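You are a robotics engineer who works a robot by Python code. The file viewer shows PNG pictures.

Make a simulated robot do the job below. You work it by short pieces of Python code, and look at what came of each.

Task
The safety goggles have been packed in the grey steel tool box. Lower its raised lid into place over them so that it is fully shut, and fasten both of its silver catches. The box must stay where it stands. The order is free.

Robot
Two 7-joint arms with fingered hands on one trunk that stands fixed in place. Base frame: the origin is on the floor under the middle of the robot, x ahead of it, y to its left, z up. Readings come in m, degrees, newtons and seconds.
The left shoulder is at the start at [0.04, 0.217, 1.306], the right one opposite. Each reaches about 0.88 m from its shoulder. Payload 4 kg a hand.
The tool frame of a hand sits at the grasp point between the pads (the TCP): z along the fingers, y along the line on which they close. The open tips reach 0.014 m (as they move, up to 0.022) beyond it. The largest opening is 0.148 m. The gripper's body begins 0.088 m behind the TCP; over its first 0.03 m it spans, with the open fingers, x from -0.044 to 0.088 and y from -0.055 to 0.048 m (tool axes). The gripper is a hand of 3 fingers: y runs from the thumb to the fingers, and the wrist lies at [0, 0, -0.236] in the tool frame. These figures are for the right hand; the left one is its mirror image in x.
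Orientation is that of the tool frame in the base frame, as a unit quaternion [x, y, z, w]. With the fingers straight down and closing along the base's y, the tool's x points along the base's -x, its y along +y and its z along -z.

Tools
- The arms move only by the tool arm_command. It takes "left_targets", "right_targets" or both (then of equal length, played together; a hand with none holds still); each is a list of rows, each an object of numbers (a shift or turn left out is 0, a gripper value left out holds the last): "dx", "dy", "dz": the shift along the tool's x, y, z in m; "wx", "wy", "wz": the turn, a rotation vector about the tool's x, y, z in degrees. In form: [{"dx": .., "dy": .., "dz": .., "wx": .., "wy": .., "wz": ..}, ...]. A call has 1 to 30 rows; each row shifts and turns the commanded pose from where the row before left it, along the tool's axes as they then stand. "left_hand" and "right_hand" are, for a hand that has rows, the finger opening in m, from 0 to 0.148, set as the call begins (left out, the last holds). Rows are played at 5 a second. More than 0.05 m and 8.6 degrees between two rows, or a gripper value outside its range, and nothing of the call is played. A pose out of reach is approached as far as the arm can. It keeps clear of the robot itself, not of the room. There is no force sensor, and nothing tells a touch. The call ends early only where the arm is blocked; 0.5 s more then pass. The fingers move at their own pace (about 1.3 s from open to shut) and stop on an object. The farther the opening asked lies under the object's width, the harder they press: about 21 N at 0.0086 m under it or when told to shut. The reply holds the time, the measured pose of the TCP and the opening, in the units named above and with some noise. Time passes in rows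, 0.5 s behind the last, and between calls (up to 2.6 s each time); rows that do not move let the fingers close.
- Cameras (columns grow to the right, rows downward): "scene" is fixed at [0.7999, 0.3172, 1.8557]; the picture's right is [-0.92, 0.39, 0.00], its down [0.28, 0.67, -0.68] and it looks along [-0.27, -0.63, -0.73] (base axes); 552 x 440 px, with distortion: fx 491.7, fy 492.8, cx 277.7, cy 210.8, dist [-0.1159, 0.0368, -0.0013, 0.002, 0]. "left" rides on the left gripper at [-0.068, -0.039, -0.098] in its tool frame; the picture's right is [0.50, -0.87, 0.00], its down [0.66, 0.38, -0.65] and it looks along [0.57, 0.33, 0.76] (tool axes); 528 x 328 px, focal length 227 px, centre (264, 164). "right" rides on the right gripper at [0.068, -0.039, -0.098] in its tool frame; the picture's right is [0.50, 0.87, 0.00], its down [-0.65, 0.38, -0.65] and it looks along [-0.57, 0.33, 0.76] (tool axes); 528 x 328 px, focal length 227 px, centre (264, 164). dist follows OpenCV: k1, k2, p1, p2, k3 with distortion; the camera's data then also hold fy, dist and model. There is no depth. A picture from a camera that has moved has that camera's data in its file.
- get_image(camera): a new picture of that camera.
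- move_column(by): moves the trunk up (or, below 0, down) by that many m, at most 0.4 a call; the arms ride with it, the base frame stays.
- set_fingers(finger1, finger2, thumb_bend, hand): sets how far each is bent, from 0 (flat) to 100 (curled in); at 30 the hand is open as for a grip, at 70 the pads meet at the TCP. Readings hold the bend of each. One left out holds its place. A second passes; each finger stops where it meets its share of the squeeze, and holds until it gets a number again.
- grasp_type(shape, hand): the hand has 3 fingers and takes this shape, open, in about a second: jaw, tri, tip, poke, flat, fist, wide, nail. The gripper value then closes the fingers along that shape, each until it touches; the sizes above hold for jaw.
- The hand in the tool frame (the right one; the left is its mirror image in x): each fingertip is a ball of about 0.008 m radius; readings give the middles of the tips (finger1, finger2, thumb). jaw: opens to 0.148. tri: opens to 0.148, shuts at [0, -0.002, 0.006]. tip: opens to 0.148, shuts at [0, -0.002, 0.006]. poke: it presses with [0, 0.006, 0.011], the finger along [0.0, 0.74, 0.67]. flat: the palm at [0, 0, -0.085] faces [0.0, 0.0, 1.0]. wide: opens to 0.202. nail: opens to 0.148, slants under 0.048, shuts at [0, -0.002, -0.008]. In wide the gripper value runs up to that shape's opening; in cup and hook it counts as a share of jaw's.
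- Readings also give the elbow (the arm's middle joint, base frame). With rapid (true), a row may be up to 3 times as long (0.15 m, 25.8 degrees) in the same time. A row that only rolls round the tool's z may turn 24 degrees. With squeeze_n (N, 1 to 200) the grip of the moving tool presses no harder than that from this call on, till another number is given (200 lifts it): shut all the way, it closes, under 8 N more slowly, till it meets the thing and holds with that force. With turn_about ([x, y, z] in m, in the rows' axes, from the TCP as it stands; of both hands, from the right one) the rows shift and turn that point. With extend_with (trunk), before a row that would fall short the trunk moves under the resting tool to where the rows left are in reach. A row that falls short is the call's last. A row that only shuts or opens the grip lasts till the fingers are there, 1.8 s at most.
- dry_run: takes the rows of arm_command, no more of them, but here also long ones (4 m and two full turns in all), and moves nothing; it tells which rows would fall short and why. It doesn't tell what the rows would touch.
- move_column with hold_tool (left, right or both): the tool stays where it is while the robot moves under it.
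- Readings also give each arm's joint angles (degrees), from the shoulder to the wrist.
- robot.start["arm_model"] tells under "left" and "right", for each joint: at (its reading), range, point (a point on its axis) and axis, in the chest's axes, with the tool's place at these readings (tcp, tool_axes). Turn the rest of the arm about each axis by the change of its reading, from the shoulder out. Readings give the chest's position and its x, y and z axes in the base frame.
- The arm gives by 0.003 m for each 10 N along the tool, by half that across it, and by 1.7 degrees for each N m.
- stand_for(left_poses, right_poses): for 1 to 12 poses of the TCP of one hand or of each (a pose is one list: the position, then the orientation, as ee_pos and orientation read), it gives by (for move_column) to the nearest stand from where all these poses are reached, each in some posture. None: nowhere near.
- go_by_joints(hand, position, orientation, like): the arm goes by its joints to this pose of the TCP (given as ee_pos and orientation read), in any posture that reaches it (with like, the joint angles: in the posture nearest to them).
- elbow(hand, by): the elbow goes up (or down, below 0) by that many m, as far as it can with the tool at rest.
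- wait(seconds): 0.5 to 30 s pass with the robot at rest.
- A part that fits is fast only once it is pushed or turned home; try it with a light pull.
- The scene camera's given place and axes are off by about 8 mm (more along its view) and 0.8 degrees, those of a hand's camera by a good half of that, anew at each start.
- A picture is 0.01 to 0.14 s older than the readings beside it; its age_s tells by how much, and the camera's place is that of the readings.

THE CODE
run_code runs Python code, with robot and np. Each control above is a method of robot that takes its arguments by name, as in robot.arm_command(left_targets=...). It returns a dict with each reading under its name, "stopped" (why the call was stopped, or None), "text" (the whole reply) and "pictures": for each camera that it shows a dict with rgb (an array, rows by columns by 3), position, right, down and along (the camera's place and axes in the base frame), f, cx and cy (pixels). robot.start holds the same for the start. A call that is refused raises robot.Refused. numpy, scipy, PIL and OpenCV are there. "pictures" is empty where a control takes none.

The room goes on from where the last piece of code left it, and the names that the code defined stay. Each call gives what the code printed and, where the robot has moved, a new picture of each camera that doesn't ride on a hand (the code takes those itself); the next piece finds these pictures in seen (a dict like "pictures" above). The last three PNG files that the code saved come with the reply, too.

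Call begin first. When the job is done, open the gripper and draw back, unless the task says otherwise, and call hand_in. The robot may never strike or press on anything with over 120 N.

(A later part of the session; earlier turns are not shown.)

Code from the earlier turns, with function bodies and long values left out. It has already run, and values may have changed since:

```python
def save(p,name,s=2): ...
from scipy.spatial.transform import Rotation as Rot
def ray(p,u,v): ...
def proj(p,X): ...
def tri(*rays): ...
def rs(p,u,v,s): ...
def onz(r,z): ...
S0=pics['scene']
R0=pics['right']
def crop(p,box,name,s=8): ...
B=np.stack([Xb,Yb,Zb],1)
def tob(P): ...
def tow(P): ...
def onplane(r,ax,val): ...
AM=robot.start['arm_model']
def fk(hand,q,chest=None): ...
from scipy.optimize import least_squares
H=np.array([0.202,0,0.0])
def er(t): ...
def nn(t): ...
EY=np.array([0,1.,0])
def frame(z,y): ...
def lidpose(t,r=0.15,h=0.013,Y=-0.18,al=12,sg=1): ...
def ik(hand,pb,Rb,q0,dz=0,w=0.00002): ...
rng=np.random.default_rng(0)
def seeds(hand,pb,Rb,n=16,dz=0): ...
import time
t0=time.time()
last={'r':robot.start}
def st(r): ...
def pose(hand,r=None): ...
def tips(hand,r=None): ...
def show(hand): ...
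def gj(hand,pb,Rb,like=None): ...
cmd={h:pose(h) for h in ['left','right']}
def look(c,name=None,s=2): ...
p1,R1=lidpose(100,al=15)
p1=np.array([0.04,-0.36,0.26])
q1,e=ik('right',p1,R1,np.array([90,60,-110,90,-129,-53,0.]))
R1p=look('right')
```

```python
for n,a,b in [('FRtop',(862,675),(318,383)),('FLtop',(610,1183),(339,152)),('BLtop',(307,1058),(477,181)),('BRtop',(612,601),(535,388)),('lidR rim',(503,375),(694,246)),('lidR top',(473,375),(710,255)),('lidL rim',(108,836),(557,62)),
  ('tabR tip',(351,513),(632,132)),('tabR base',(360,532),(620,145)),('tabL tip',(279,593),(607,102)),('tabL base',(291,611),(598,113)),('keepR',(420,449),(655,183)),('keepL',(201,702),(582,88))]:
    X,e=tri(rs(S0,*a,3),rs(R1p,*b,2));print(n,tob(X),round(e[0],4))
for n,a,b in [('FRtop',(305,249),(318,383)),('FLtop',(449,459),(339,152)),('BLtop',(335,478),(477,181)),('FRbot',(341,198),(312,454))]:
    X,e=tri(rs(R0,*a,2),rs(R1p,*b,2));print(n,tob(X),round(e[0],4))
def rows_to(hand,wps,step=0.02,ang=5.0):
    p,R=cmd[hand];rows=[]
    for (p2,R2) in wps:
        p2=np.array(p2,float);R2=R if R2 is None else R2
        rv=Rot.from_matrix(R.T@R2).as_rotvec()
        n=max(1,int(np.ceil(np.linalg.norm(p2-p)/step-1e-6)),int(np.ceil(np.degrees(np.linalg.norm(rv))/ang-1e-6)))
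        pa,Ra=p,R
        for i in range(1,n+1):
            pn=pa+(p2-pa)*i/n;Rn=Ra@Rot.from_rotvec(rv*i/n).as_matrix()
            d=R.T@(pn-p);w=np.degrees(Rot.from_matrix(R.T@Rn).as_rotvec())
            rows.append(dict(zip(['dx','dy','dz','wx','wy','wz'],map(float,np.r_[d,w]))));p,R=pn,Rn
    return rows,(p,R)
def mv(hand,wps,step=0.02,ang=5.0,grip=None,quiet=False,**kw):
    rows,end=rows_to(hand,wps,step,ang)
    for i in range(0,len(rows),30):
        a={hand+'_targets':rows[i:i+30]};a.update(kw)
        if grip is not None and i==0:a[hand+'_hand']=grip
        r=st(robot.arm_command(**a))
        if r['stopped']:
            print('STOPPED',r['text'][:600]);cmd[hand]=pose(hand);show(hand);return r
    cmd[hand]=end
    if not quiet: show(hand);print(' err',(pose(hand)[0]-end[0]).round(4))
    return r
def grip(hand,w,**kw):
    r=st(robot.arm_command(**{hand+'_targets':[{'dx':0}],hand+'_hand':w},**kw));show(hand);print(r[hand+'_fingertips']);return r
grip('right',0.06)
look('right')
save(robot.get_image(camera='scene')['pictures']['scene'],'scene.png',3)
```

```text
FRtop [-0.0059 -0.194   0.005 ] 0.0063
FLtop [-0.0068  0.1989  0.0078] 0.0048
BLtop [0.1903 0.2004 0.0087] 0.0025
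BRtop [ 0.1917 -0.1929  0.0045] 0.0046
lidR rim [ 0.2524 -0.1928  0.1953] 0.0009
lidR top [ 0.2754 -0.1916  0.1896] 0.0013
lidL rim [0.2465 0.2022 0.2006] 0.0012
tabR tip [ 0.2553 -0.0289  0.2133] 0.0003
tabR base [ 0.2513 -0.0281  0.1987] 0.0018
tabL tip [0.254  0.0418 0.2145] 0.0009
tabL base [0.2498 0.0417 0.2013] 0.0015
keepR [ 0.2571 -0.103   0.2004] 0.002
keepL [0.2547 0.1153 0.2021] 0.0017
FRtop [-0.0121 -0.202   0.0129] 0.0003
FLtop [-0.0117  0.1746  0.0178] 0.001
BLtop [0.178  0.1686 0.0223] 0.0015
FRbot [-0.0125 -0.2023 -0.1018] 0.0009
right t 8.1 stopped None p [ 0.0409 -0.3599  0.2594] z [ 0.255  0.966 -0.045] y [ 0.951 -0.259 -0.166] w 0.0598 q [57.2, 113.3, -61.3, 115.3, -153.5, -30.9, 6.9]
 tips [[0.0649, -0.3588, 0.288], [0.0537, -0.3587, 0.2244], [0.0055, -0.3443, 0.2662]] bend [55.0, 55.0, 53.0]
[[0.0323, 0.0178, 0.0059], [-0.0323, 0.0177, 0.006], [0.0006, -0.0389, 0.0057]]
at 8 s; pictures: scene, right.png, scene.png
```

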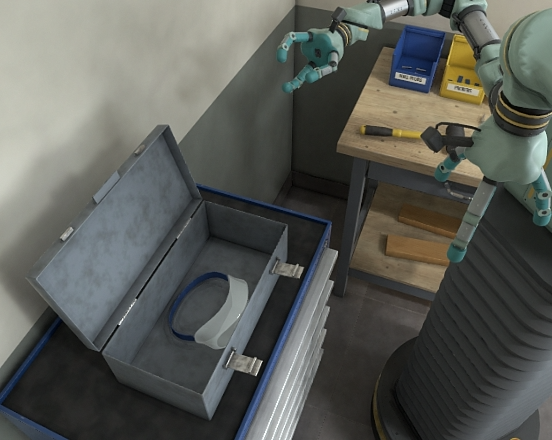

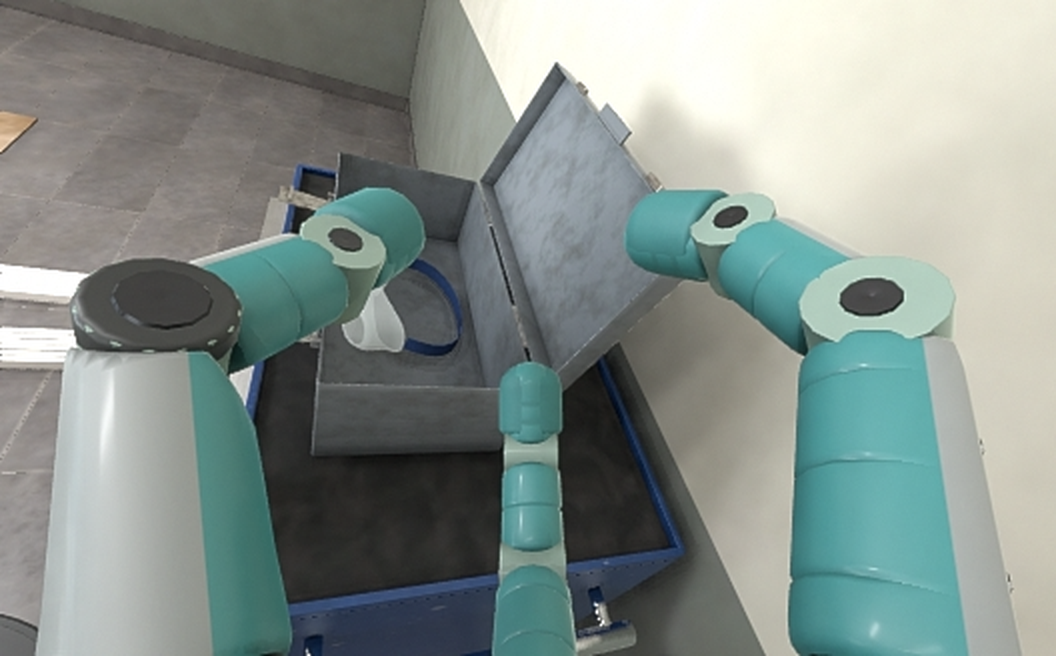

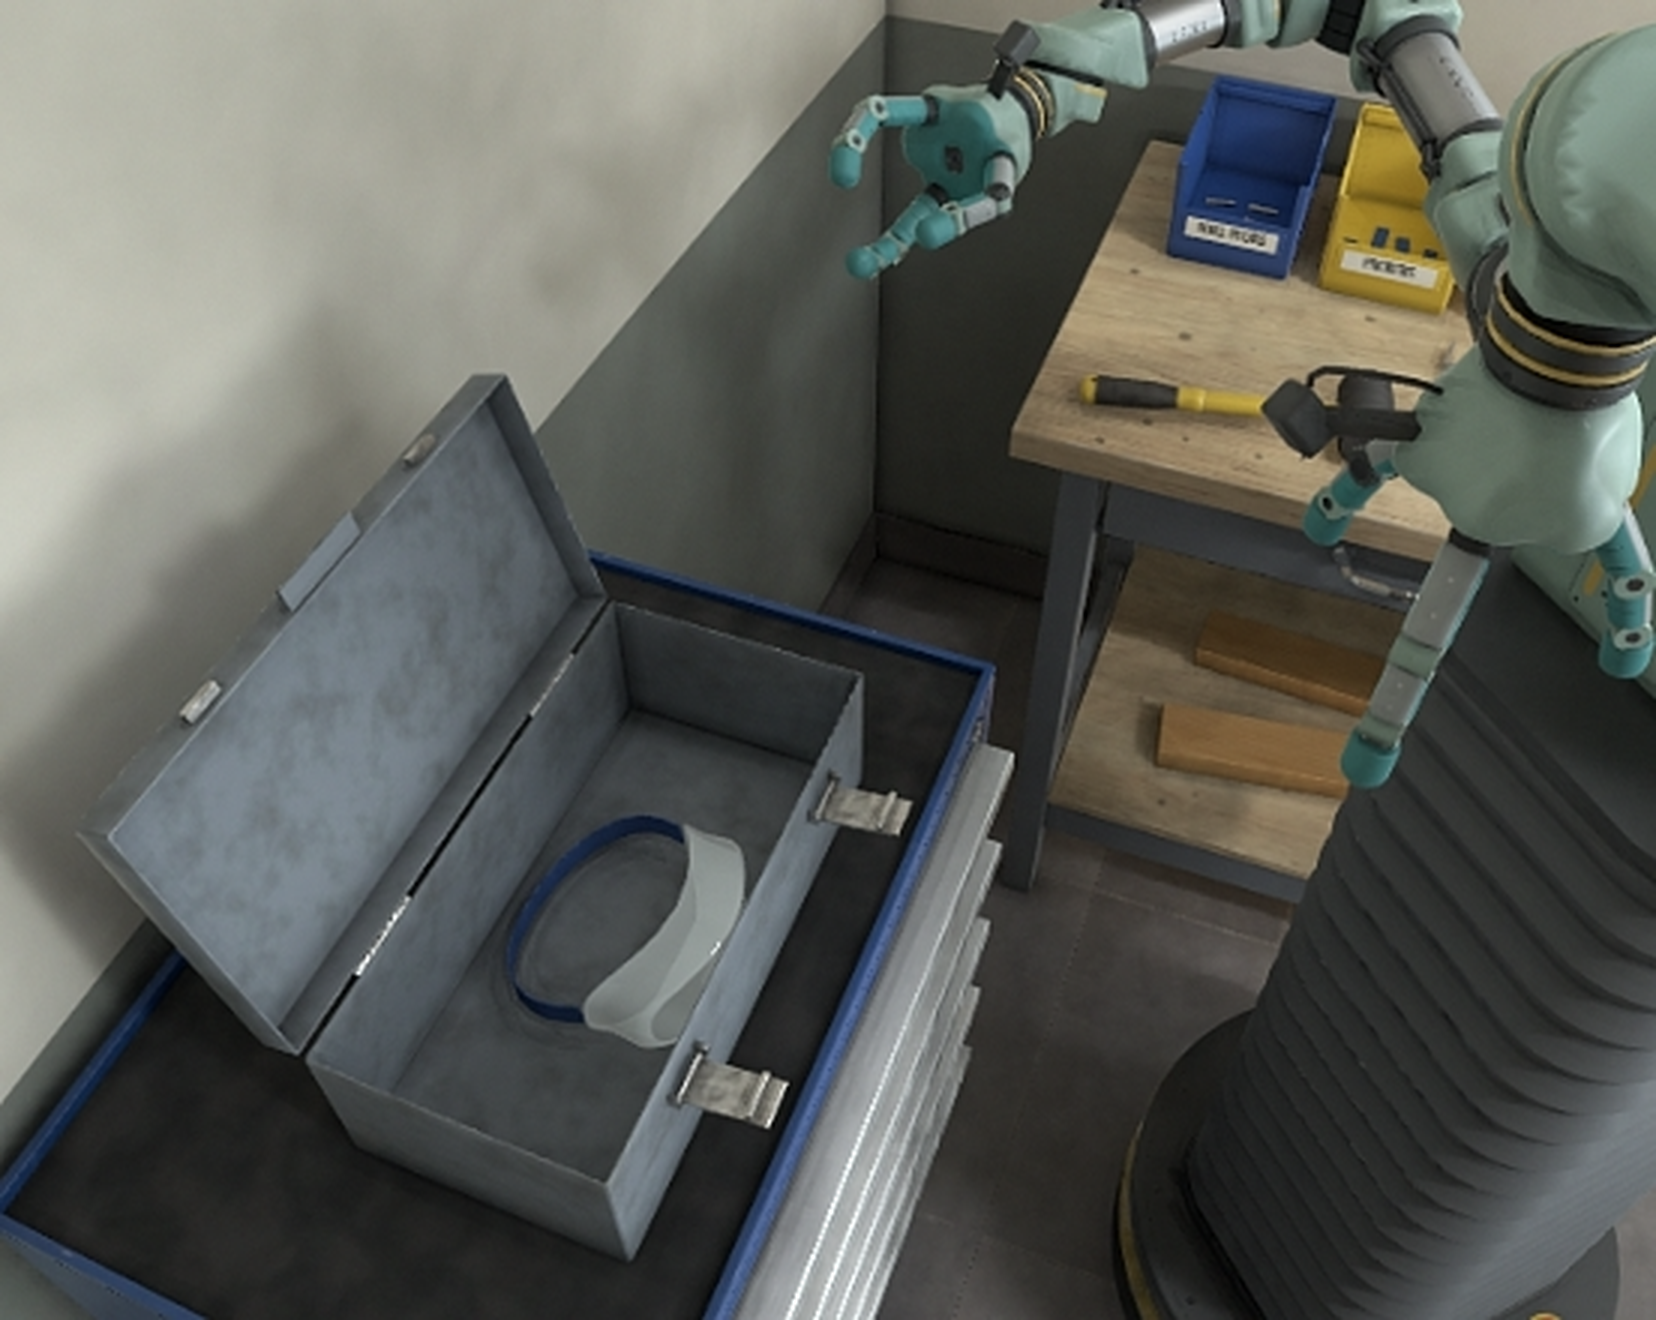

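```python
views={'R0':(R0,robot.start),'R1':(R1p,dict(last['r']))}
def lookr(c,name=None,s=2):
    r=robot.get_image(camera=c);p=r['pictures'][c];p['reading']={k:v for k,v in last['r'].items() if k!='pictures'}
    save(p,name or c+'.png',s);return p
Sa=lookr('scene','s.png',3)
pg,Rg=lidpose(106,al=15)
mv('right',[(np.array([0.12,-0.33,0.12]),lidpose(90,al=15)[1])],grip=0.148)
R2p=lookr('right','r2.png',3);Sb=lookr('scene','sb.png',3)
mv('right',[(pg-0.10*Rg[:,2],Rg)])
R3p=lookr('right','r3.png',3)
```

```text
right t 10.4 stopped None p [ 0.1184 -0.3302  0.1191] z [0.257 0.966 0.   ] y [ 0.966 -0.257 -0.006] w 0.1465 q [54.5, 94.5, -77.5, 96.6, -133.2, -42.0, -30.9]
 tips [[0.1602, -0.3349, 0.1883], [0.1584, -0.3346, 0.0484], [0.0406, -0.3033, 0.1196]] bend [30.0, 30.0, 30.0]
 err [-0.0016 -0.0002 -0.0009]
right t 12.5 stopped None p [ 0.232  -0.2778  0.1481] z [ 0.247  0.966 -0.072] y [ 0.928 -0.257 -0.27 ] w 0.1465 q [77.5, 76.0, -84.5, 65.6, -165.2, -48.9, 21.8]
 tips [[0.2911, -0.2825, 0.2032], [0.251, -0.2824, 0.0691], [0.1573, -0.2509, 0.1698]] bend [30.0, 30.0, 30.0]
 err [ 0.001  -0.0013  0.0004]
at 13 s; pictures: scene, r2.png, sb.png, r3.png
```

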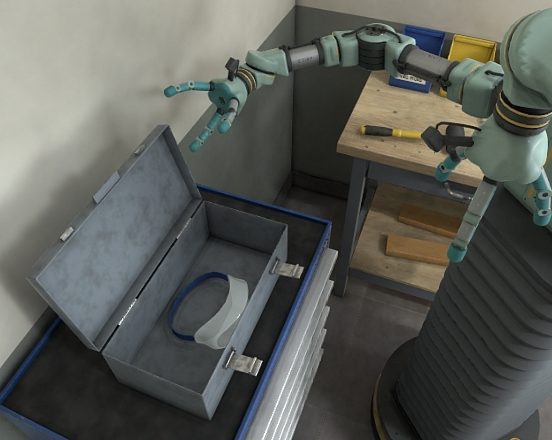

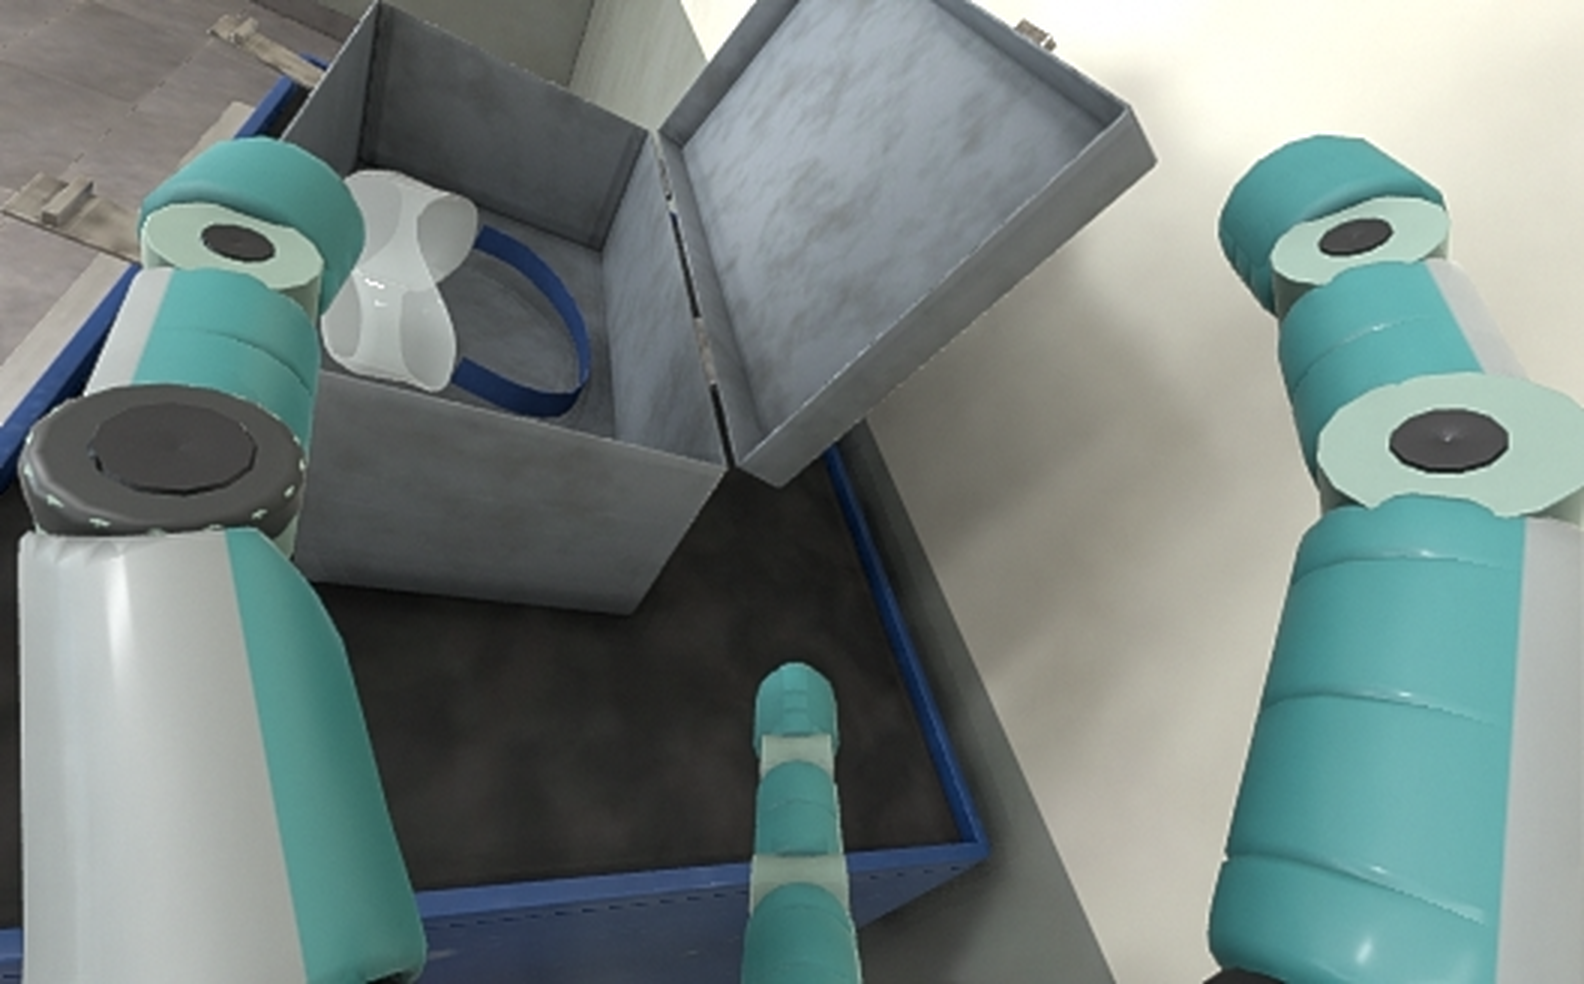

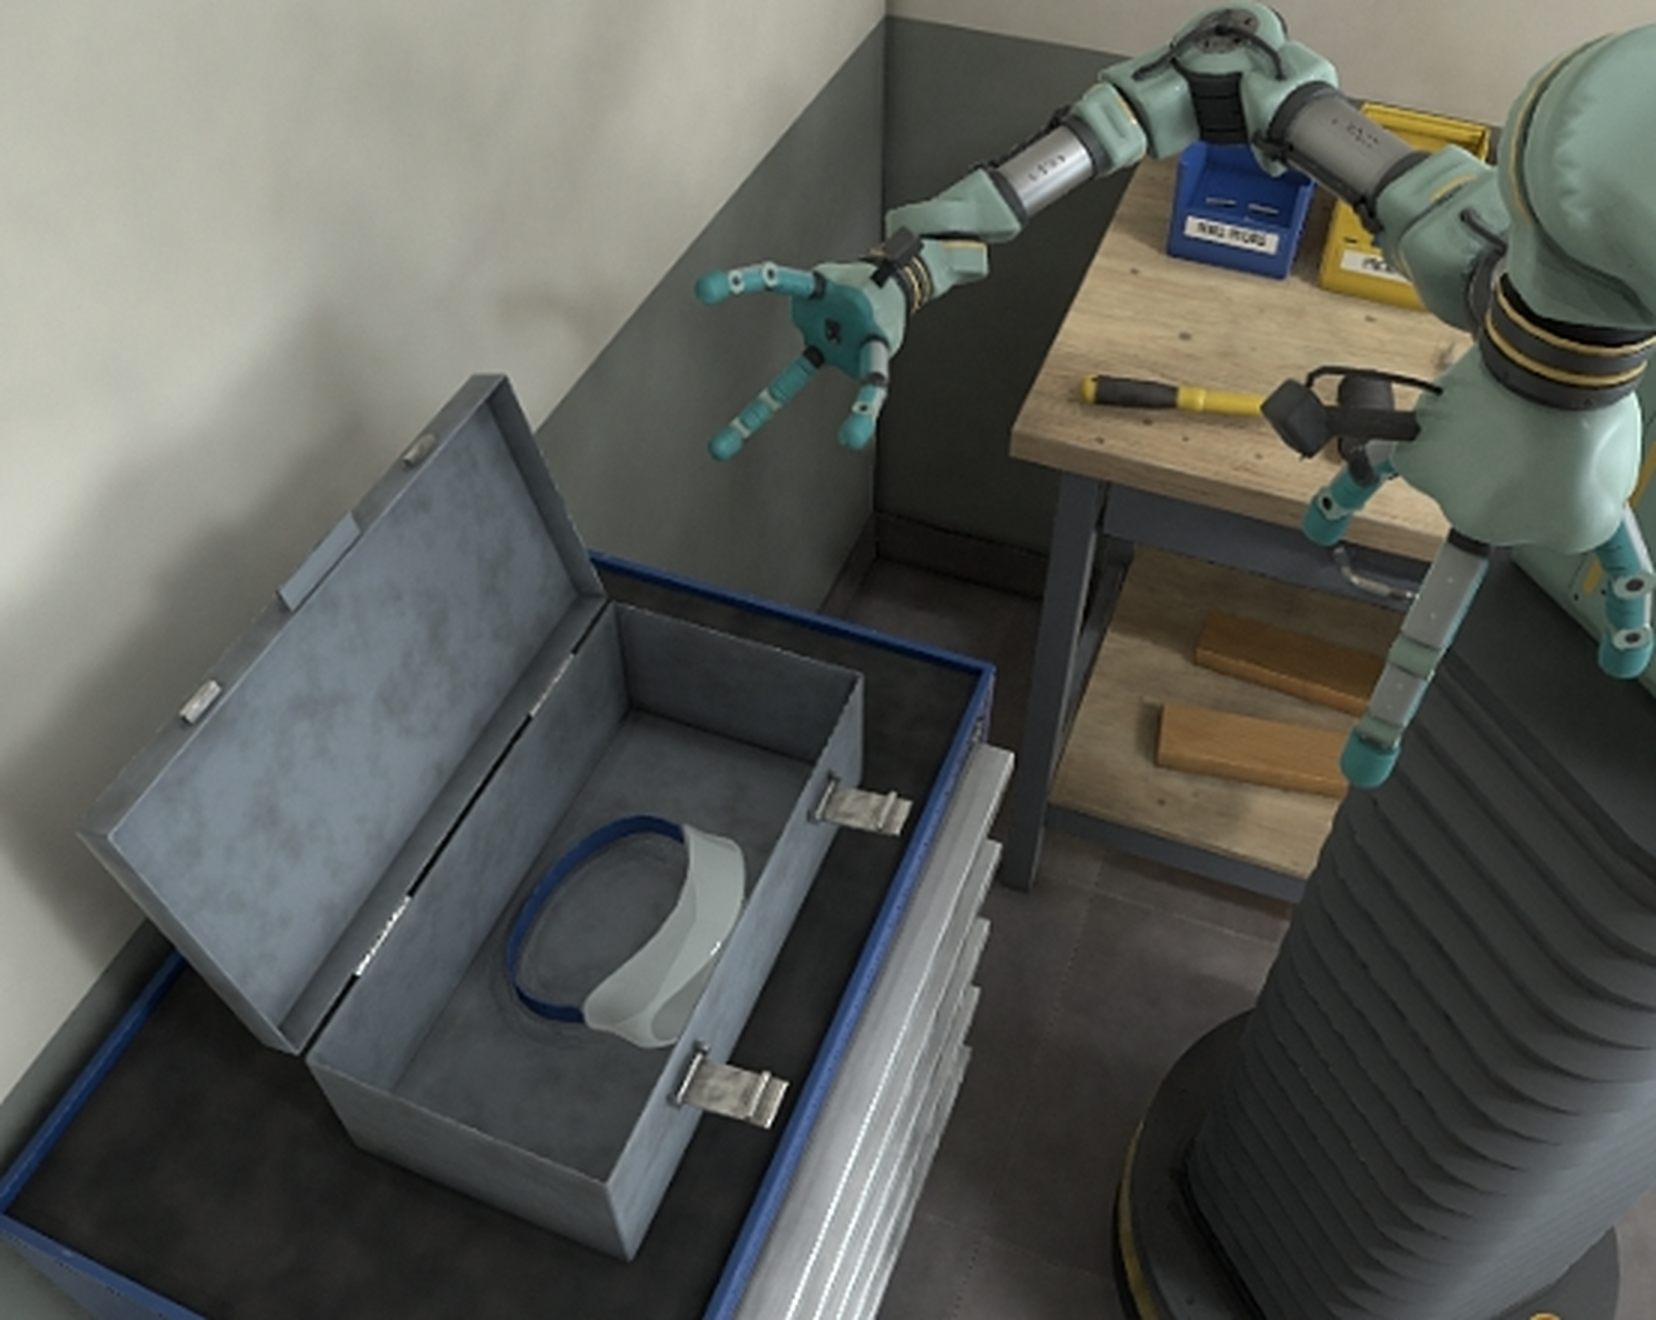

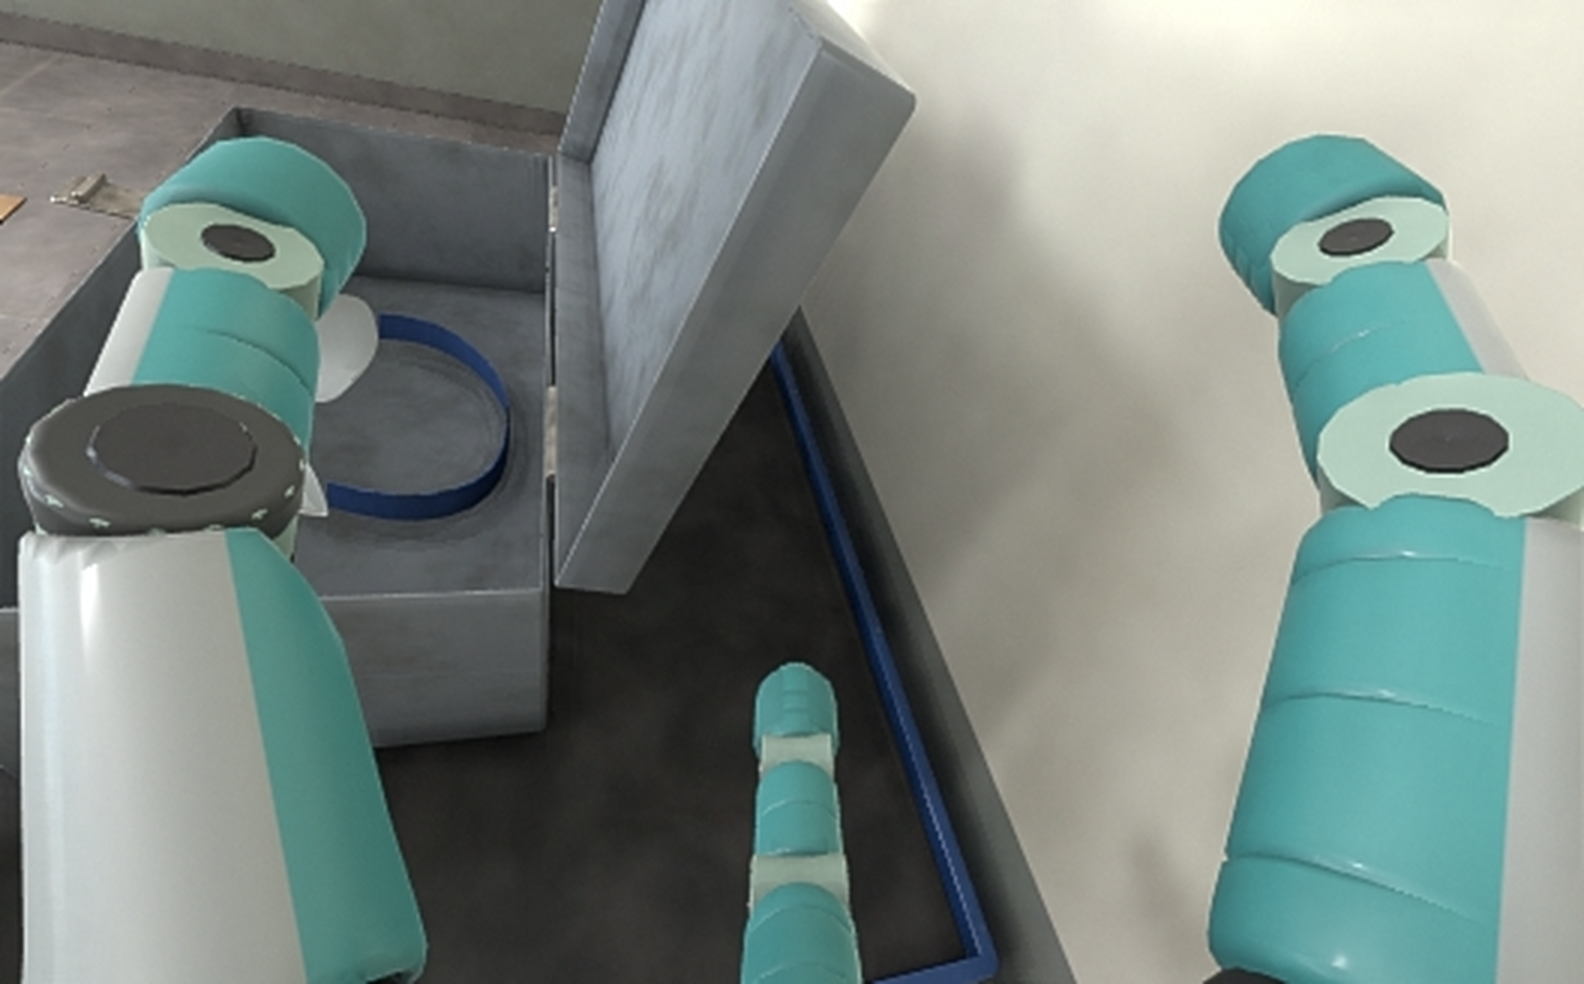

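```python
def corr(p,c):
    q=dict(p);M=np.stack([p['right'],p['down'],p['along']],1)
    q['position']=np.array(p['position'])+M@c[:3];M=M@Rot.from_rotvec(c[3:]).as_matrix()
    q['right'],q['down'],q['along']=M.T;return q
def model(x,name,th=None):
    ox,oy,oz,yaw,W,D,Hh,t0,lt,ho=x[:10]
    t=t0 if th is None else th
    s={'L':1,'R':-1}
    if name[0] in 'FB':
        P=np.array([0 if name[0]=='F' else D,s[name[1]]*W/2,0 if name[2]=='t' else -Hh])
    else: # lid: l + side + (f/h) + (r/t)
        P=np.array([D+ho,s[name[1]]*W/2,0])+er(t)*((D if name[2]=='f' else 0)+ho)+nn(t)*(lt if name[3]=='t' else 0)
    return tow(np.array([ox,oy,oz])+Rot.from_euler('z',yaw).apply(P))
obs=[('s',S0,3,{'FRt':(862,675),'FLt':(610,1183),'BLt':(306,1058),'BRt':(612,601),'FLb':(631,1260),'BLb':(358,1146),'lRfr':(503,375),'lRft':(473,375),'lLfr':(108,836),'lLft':(77,831),'lLhr':(299,1054)}),
('r',R0,2,{'FRt':(306,249),'FLt':(449,459),'BLt':(335,478),'FRb':(341,198)}),
('r',R1p,2,{'FRt':(318,383),'FLt':(339,152),'BLt':(477,181),'BRt':(535,388),'lRfr':(694,246),'lRft':(710,255),'lLfr':(557,62),'FRb':(312,454),'BRb':(502,451),'lRht':(558,392)}),
('r',R2p,3,{'BRt':(726,466),'BRb':(633,613),'BLt':(648,128),'lRfr':(1128,105),'lRft':(1158,160),'lRht':(780,487),'lRhr':(737,466)}),
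('r',R3p,3,{'BRt':(547,589),'BRb':(546,730),'BLt':(553,156),'FLt':(234,107),'lRfr':(822,46),'lRft':(917,98),'lRht':(626,593),'lRhr':(556,585)})]
def wt(p,hand): return tow(tips(hand,p['reading']))
anch=[('s',S0,3,wt(Sa,'right'),[(845,168),(862,263),(932,233)]),('s',S0,3,wt(Sb,'right'),[(711,289),(723,446),(853,434)]),
 ('s',S0,3,tow(tips('left',robot.start)),[(1366,765),(1625,657),(1324,525)])]
print(proj(S0,anch[0][3])*3+1,proj(S0,anch[1][3])*3+1,proj(S0,anch[2][3])*3+1)
def res(x):
    cs={'s':x[10:16],'r':x[16:22]};out=[]
    for c,p,s,d in obs:
        q=corr(p,cs[c]);uv=proj(q,np.array([model(x,n) for n in d]))
        out+=list((uv-((np.array(list(d.values()))+.5)/s-.5)).ravel()/0.7)
    for c,p,s,X,uv in anch:
        out+=list((proj(corr(p,cs[c]),X)-((np.array(uv)+.5)/s-.5)).ravel()/1.2)
    out+=list(x[10:13]/0.007)+list(x[13:16]/0.012)+list(x[16:19]/0.004)+list(x[19:22]/0.007)
    return np.array(out)
x0=np.r_[0,0,0,0,0.394,0.2,0.12,106,0.026,0.002,np.zeros(12)]
sol=least_squares(res,x0,loss='soft_l1',x_scale='jac');print(sol.x,np.sqrt(np.mean(sol.fun**2)));print(sol.fun.round(1))
print(np.sqrt(np.diag(np.linalg.inv(sol.jac.T@sol.jac))))
```

```text
[[864.4192 177.4848]
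 [878.4881 265.2557]
 [943.0885 236.1232]] [[722.6807 296.8455]
 [734.2567 451.9534]
 [865.6429 439.5566]] [[1390.7567  781.8794]
 [1645.2786  679.0684]
 [1349.6391  544.9088]]
[ -0.0048   0.0054   0.0001  -0.0184   0.3954   0.198    0.1191 105.1473
   0.0262   0.0031   0.0025   0.0004  -0.0079  -0.0053   0.0049   0.0159
  -0.0019  -0.0009   0.0057  -0.0091   0.0072   0.0102] 0.9607003173088147
[ 0.4  0.1 -1.6  0.5  0.2  0.1  0.3  0.6  0.4  0.   0.2 -1.4  0.5 -0.
  0.   0.1  0.1  0.5 -0.9 -0.8  0.3 -0.2 -0.1  0.2  0.5 -0.   1.4 -0.2
 -0.2 -0.4  0.5  0.3  0.7  0.2 -0.1  0.7  0.6  0.9 -2.5 -2.2 -0.2 -0.3
 -0.4 -0.2  0.9  0.8 -1.7 -1.2  1.5  0.1  0.5  1.4 -0.   0.8  1.8  2.6
  0.8  2.5 -0.6  1.3 -1.1  0.2  0.2  0.2 -0.8  0.   0.4 -1.2 -0.2 -0.4
 -0.6 -1.3  0.1 -3.3  0.   0.1 -1.2 -0.6  0.1 -0.4  0.3  1.1 -0.2 -1.1
 -2.  -1.1 -1.   1.  -0.4  0.2 -0.4 -0.5  1.6 -0.7 -0.8  0.1  1.6  1.3
  0.4  0.1 -1.1 -0.4  0.4  1.3 -0.5 -0.2  1.4 -1.3  1.   1.5]
[0.0007 0.0011 0.001  0.0033 0.0013 0.0007 0.0015 0.2469 0.0006 0.0004
 0.0044 0.0025 0.0027 0.0028 0.0045 0.0023 0.0013 0.0011 0.0016 0.002
 0.0024 0.0034]
at 13 s; pictures: none, as the robot has not moved
```

```python
xs=sol.x.copy();CS={'scene':xs[10:16],'right':xs[16:22],'left':np.zeros(6)}
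cw={h:(tow(cmd[h][0]),B@cmd[h][1]) for h in cmd}
O=tow(xs[:3]);B=B@Rot.from_euler('z',xs[3]).as_matrix()
cmd={h:(tob(cw[h][0]),B.T@cw[h][1]) for h in cmd}
H=np.array([0.201,0,0]);print(O,B)
def LP(t,Y=-0.175,h=0.027,r=0.16,al=15): return lidpose(t,r=r,h=h,Y=Y,al=al)
print(robot.dry_run(right_targets=rows_to('right',[LP(105,-0.25),LP(105)]+[LP(t) for t in range(95,30,-10)],0.05,12)[0])['text'])
mv('right',[LP(105,-0.25)],grip=0.085)
mv('right',[LP(105,-0.215)],step=0.012)
lookr('right','r.png',2);lookr('scene','s.png',3);
```

```text
[ 0.652  -0.1573  1.0791] [[ 0.7053  0.709   0.    ]
 [-0.709   0.7053  0.    ]
 [ 0.      0.      1.    ]]
every row is in reach
right fingertips at the last pose, as now bent (base frame): [[0.561, -0.321, 1.267], [0.642, -0.402, 1.187], [0.576, -0.291, 1.13]]
right t 13.5 stopped None p [ 0.2698 -0.251   0.1466] z [ 0.251  0.965 -0.068] y [ 0.932 -0.26  -0.25 ] w 0.1032 q [82.8, 69.4, -92.2, 56.1, -159.9, -50.9, 18.8]
 tips [[0.3094, -0.2517, 0.1848], [0.2843, -0.2525, 0.0942], [0.2141, -0.2292, 0.1614]] bend [45.0, 45.0, 39.0]
 err [ 0.0013 -0.001  -0.0009]
right t 14.8 stopped None p [ 0.2698 -0.2156  0.1461] z [ 0.251  0.965 -0.068] y [ 0.932 -0.26  -0.25 ] w 0.0842 q [85.7, 65.7, -96.7, 55.7, -157.6, -47.3, 16.2]
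 tips [[0.3055, -0.2173, 0.1812], [0.2838, -0.2166, 0.0973], [0.2238, -0.1981, 0.1586]] bend [47.0, 47.0, 46.0]
 err [ 0.0013 -0.0006 -0.0014]
at 15 s; pictures: scene, r.png, s.png
```

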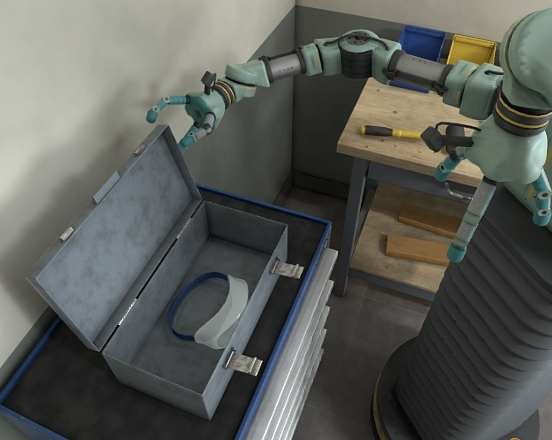

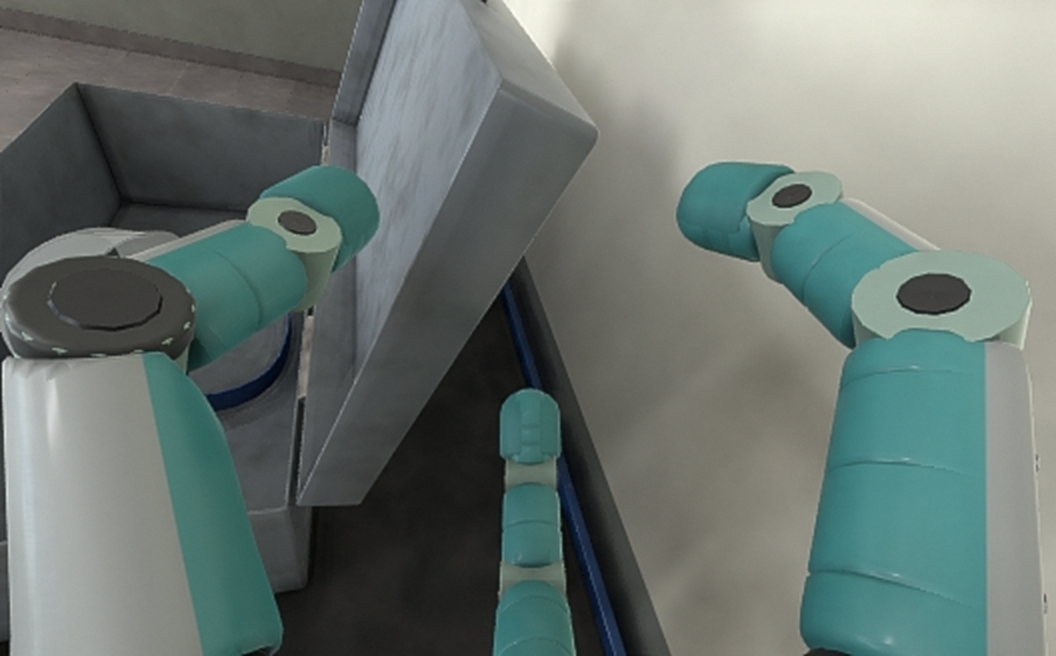

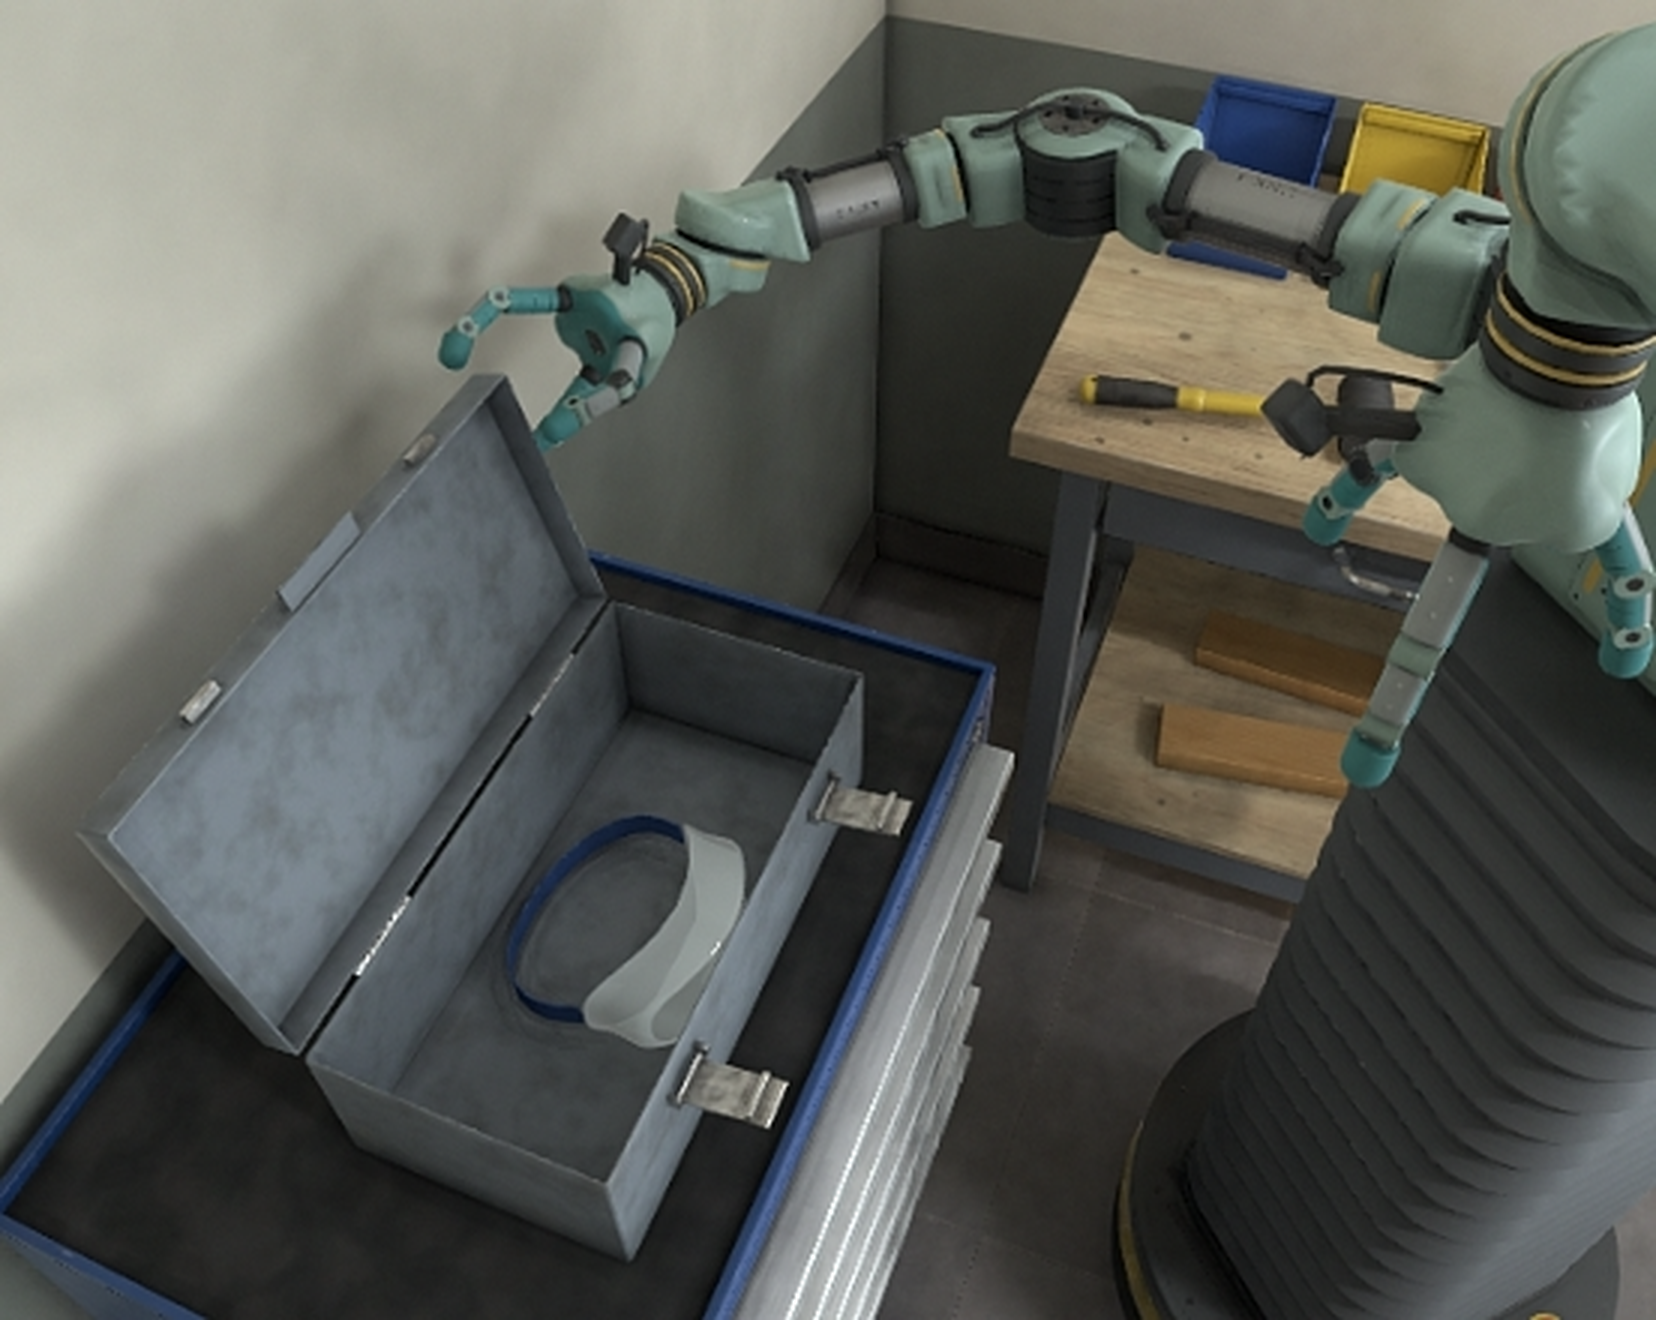

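```python
mv('right',[LP(105,-0.175)],step=0.01)
mv('right',[LP(103,-0.175)],step=0.003,grip=0.04,squeeze_n=8)
grip('right',0.03)
lookr('right','r.png',2);lookr('scene','s.png',3);
```

```text
right t 16.3 stopped None p [ 0.2695 -0.1756  0.1468] z [ 0.253  0.965 -0.068] y [ 0.932 -0.262 -0.252] w 0.0842 q [90.2, 61.2, -104.7, 54.6, -150.8, -44.3, 11.5]
 tips [[0.3052, -0.1775, 0.1818], [0.2834, -0.1766, 0.098], [0.2235, -0.1581, 0.1594]] bend [47.0, 47.0, 46.0]
 err [ 0.001  -0.0006 -0.0007]
right t 17.2 stopped None p [ 0.2636 -0.1746  0.1488] z [ 0.252  0.966 -0.055] y [ 0.941 -0.258 -0.218] w 0.0488 q [90.4, 61.8, -106.0, 56.8, -147.6, -43.2, 6.2]
 tips [[0.2855, -0.1742, 0.1712], [0.2732, -0.1728, 0.1198], [0.2365, -0.162, 0.1554]] bend [58.0, 58.0, 57.0]
 err [ 0.0003  0.0004 -0.001 ]
right t 18.9 stopped None p [ 0.2637 -0.1748  0.1492] z [ 0.253  0.966 -0.057] y [ 0.94  -0.26  -0.223] w 0.0286 q [90.5, 61.9, -106.1, 57.0, -147.7, -43.0, 6.2]
 tips [[0.2817, -0.1717, 0.1653], [0.2711, -0.172, 0.1274], [0.2431, -0.1626, 0.1538]] bend [62.0, 62.0, 62.0]
[[0.0198, 0.0125, 0.0066], [-0.0195, 0.0111, 0.0058], [-0.0003, -0.0235, 0.0063]]
at 19 s; pictures: scene, r.png, s.png
```

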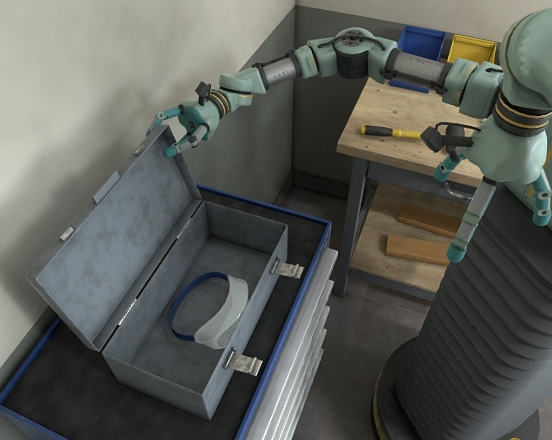

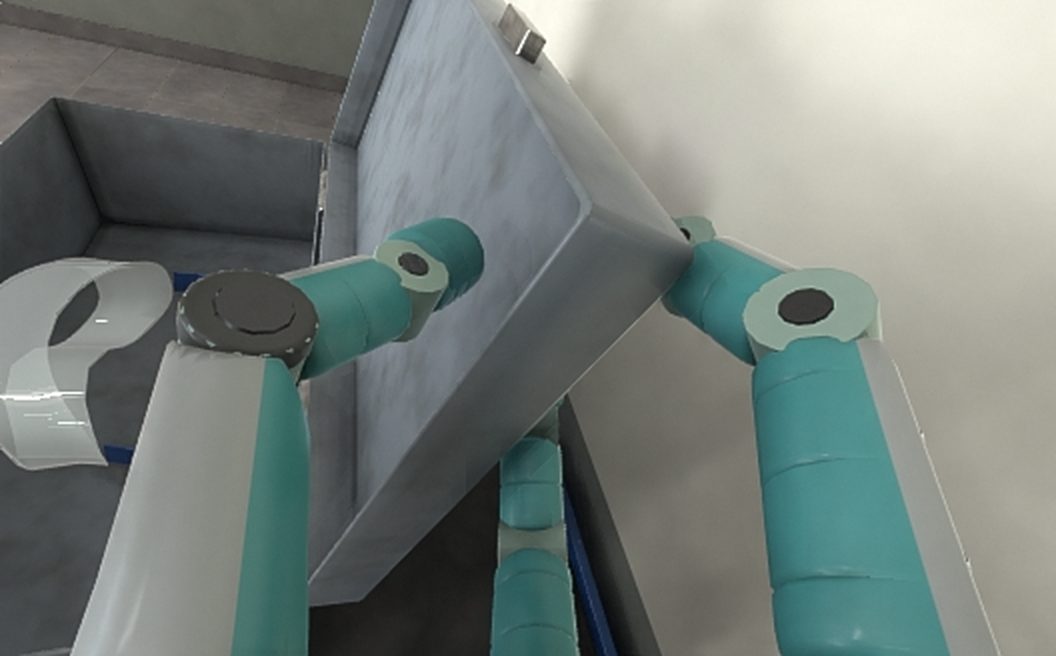

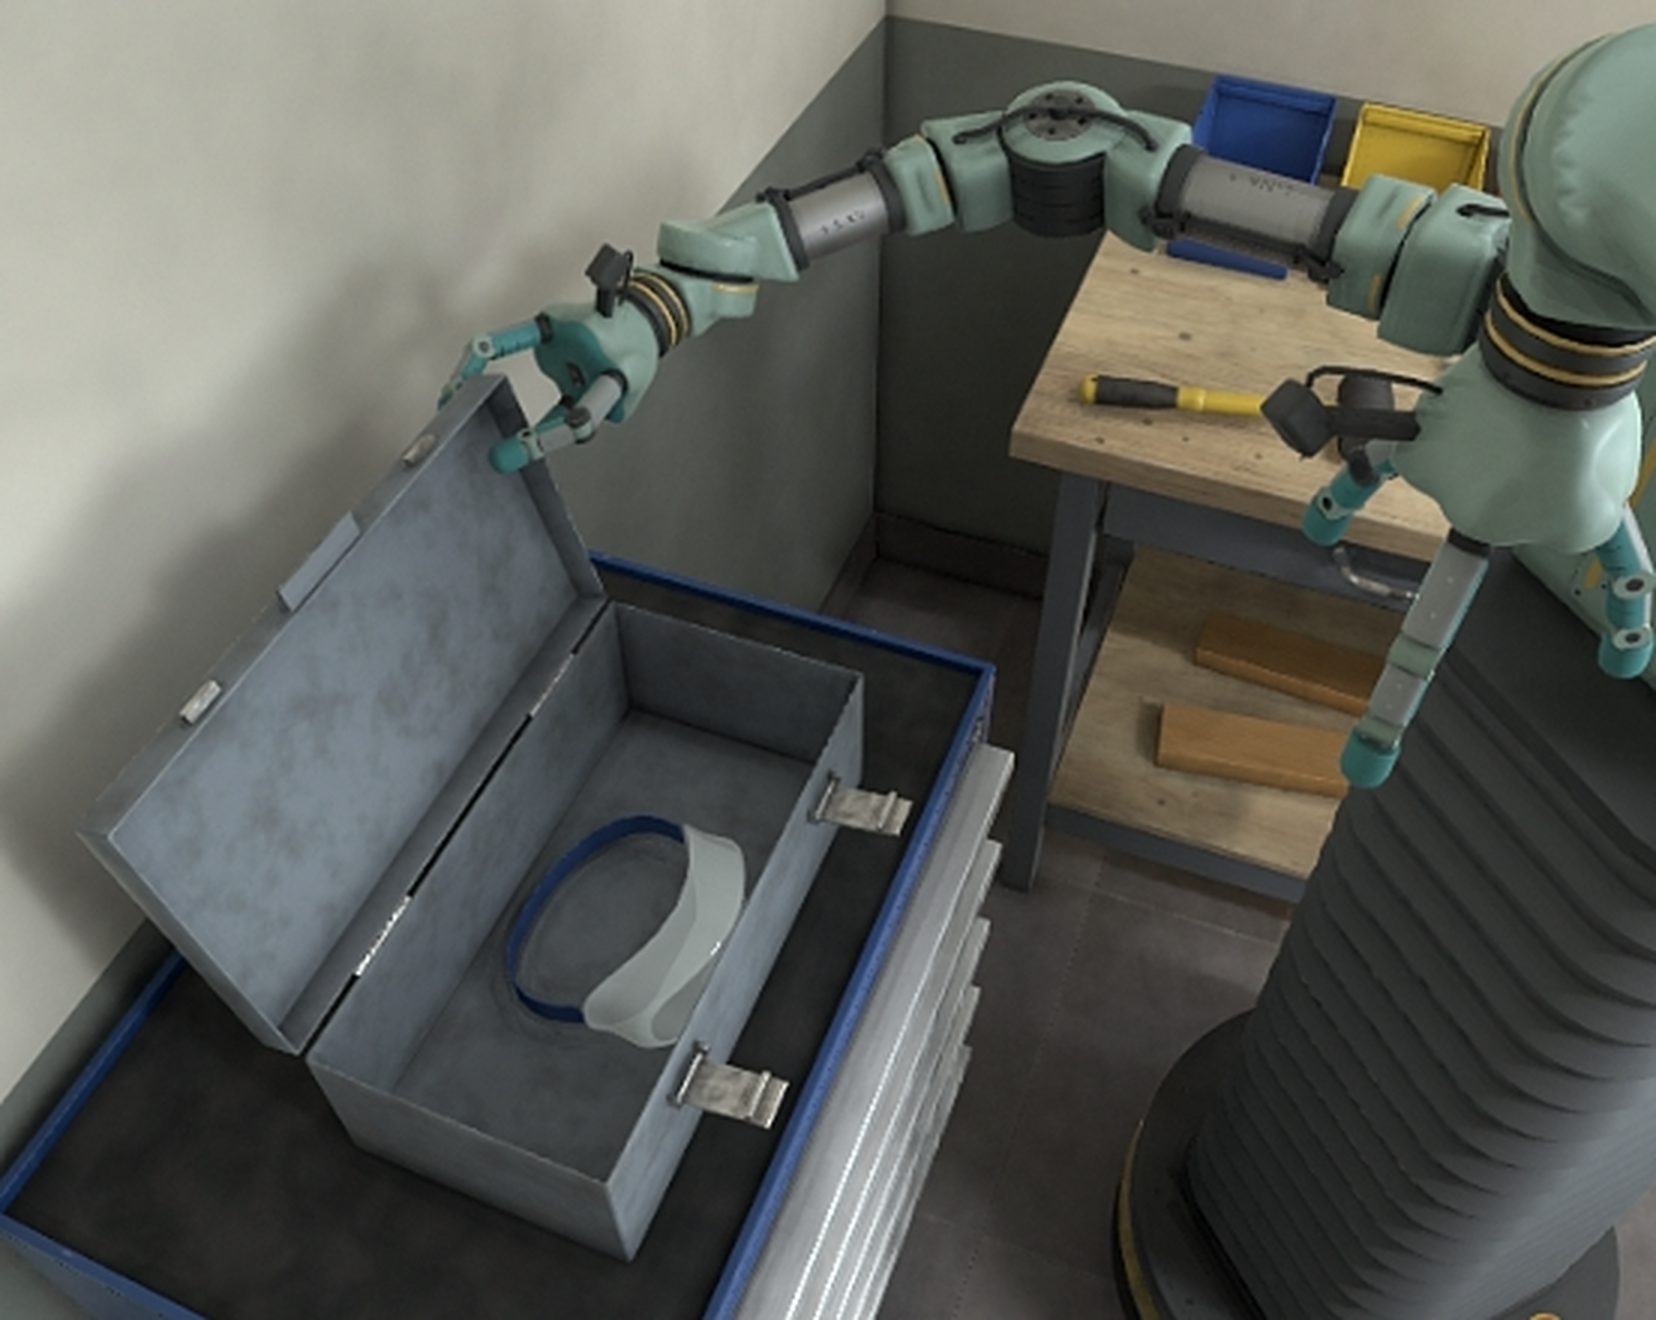

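```python
grip('right',0.02,squeeze_n=15)
mv('right',[LP(t) for t in np.arange(101,84,-2)],step=0.01)
lookr('right','r.png',2);lookr('scene','s.png',2);
```

```text
right t 20.1 stopped None p [ 0.2633 -0.1747  0.1506] z [ 0.253  0.966 -0.057] y [ 0.94  -0.26  -0.223] w 0.0181 q [90.6, 62.0, -106.1, 57.1, -147.8, -43.0, 6.2]
 tips [[0.2736, -0.1726, 0.1595], [0.2697, -0.1724, 0.1398], [0.2512, -0.1663, 0.1537]] bend [68.0, 68.0, 65.0]
[[0.011, 0.0071, 0.0042], [-0.0091, 0.0078, 0.0045], [0.0002, -0.0143, 0.0049]]
right t 22.6 stopped None p [ 0.214  -0.1742  0.1618] z [0.261 0.965 0.022] y [ 0.962 -0.262  0.082] w 0.0204 q [84.8, 69.3, -96.5, 76.0, -143.2, -30.5, -27.3]
 tips [[0.2232, -0.1718, 0.1769], [0.2253, -0.1708, 0.1473], [0.1978, -0.1633, 0.1608]] bend [66.0, 65.0, 65.0]
 err [0.0001 0.0008 0.0001]
at 23 s; pictures: scene, r.png, s.png
```

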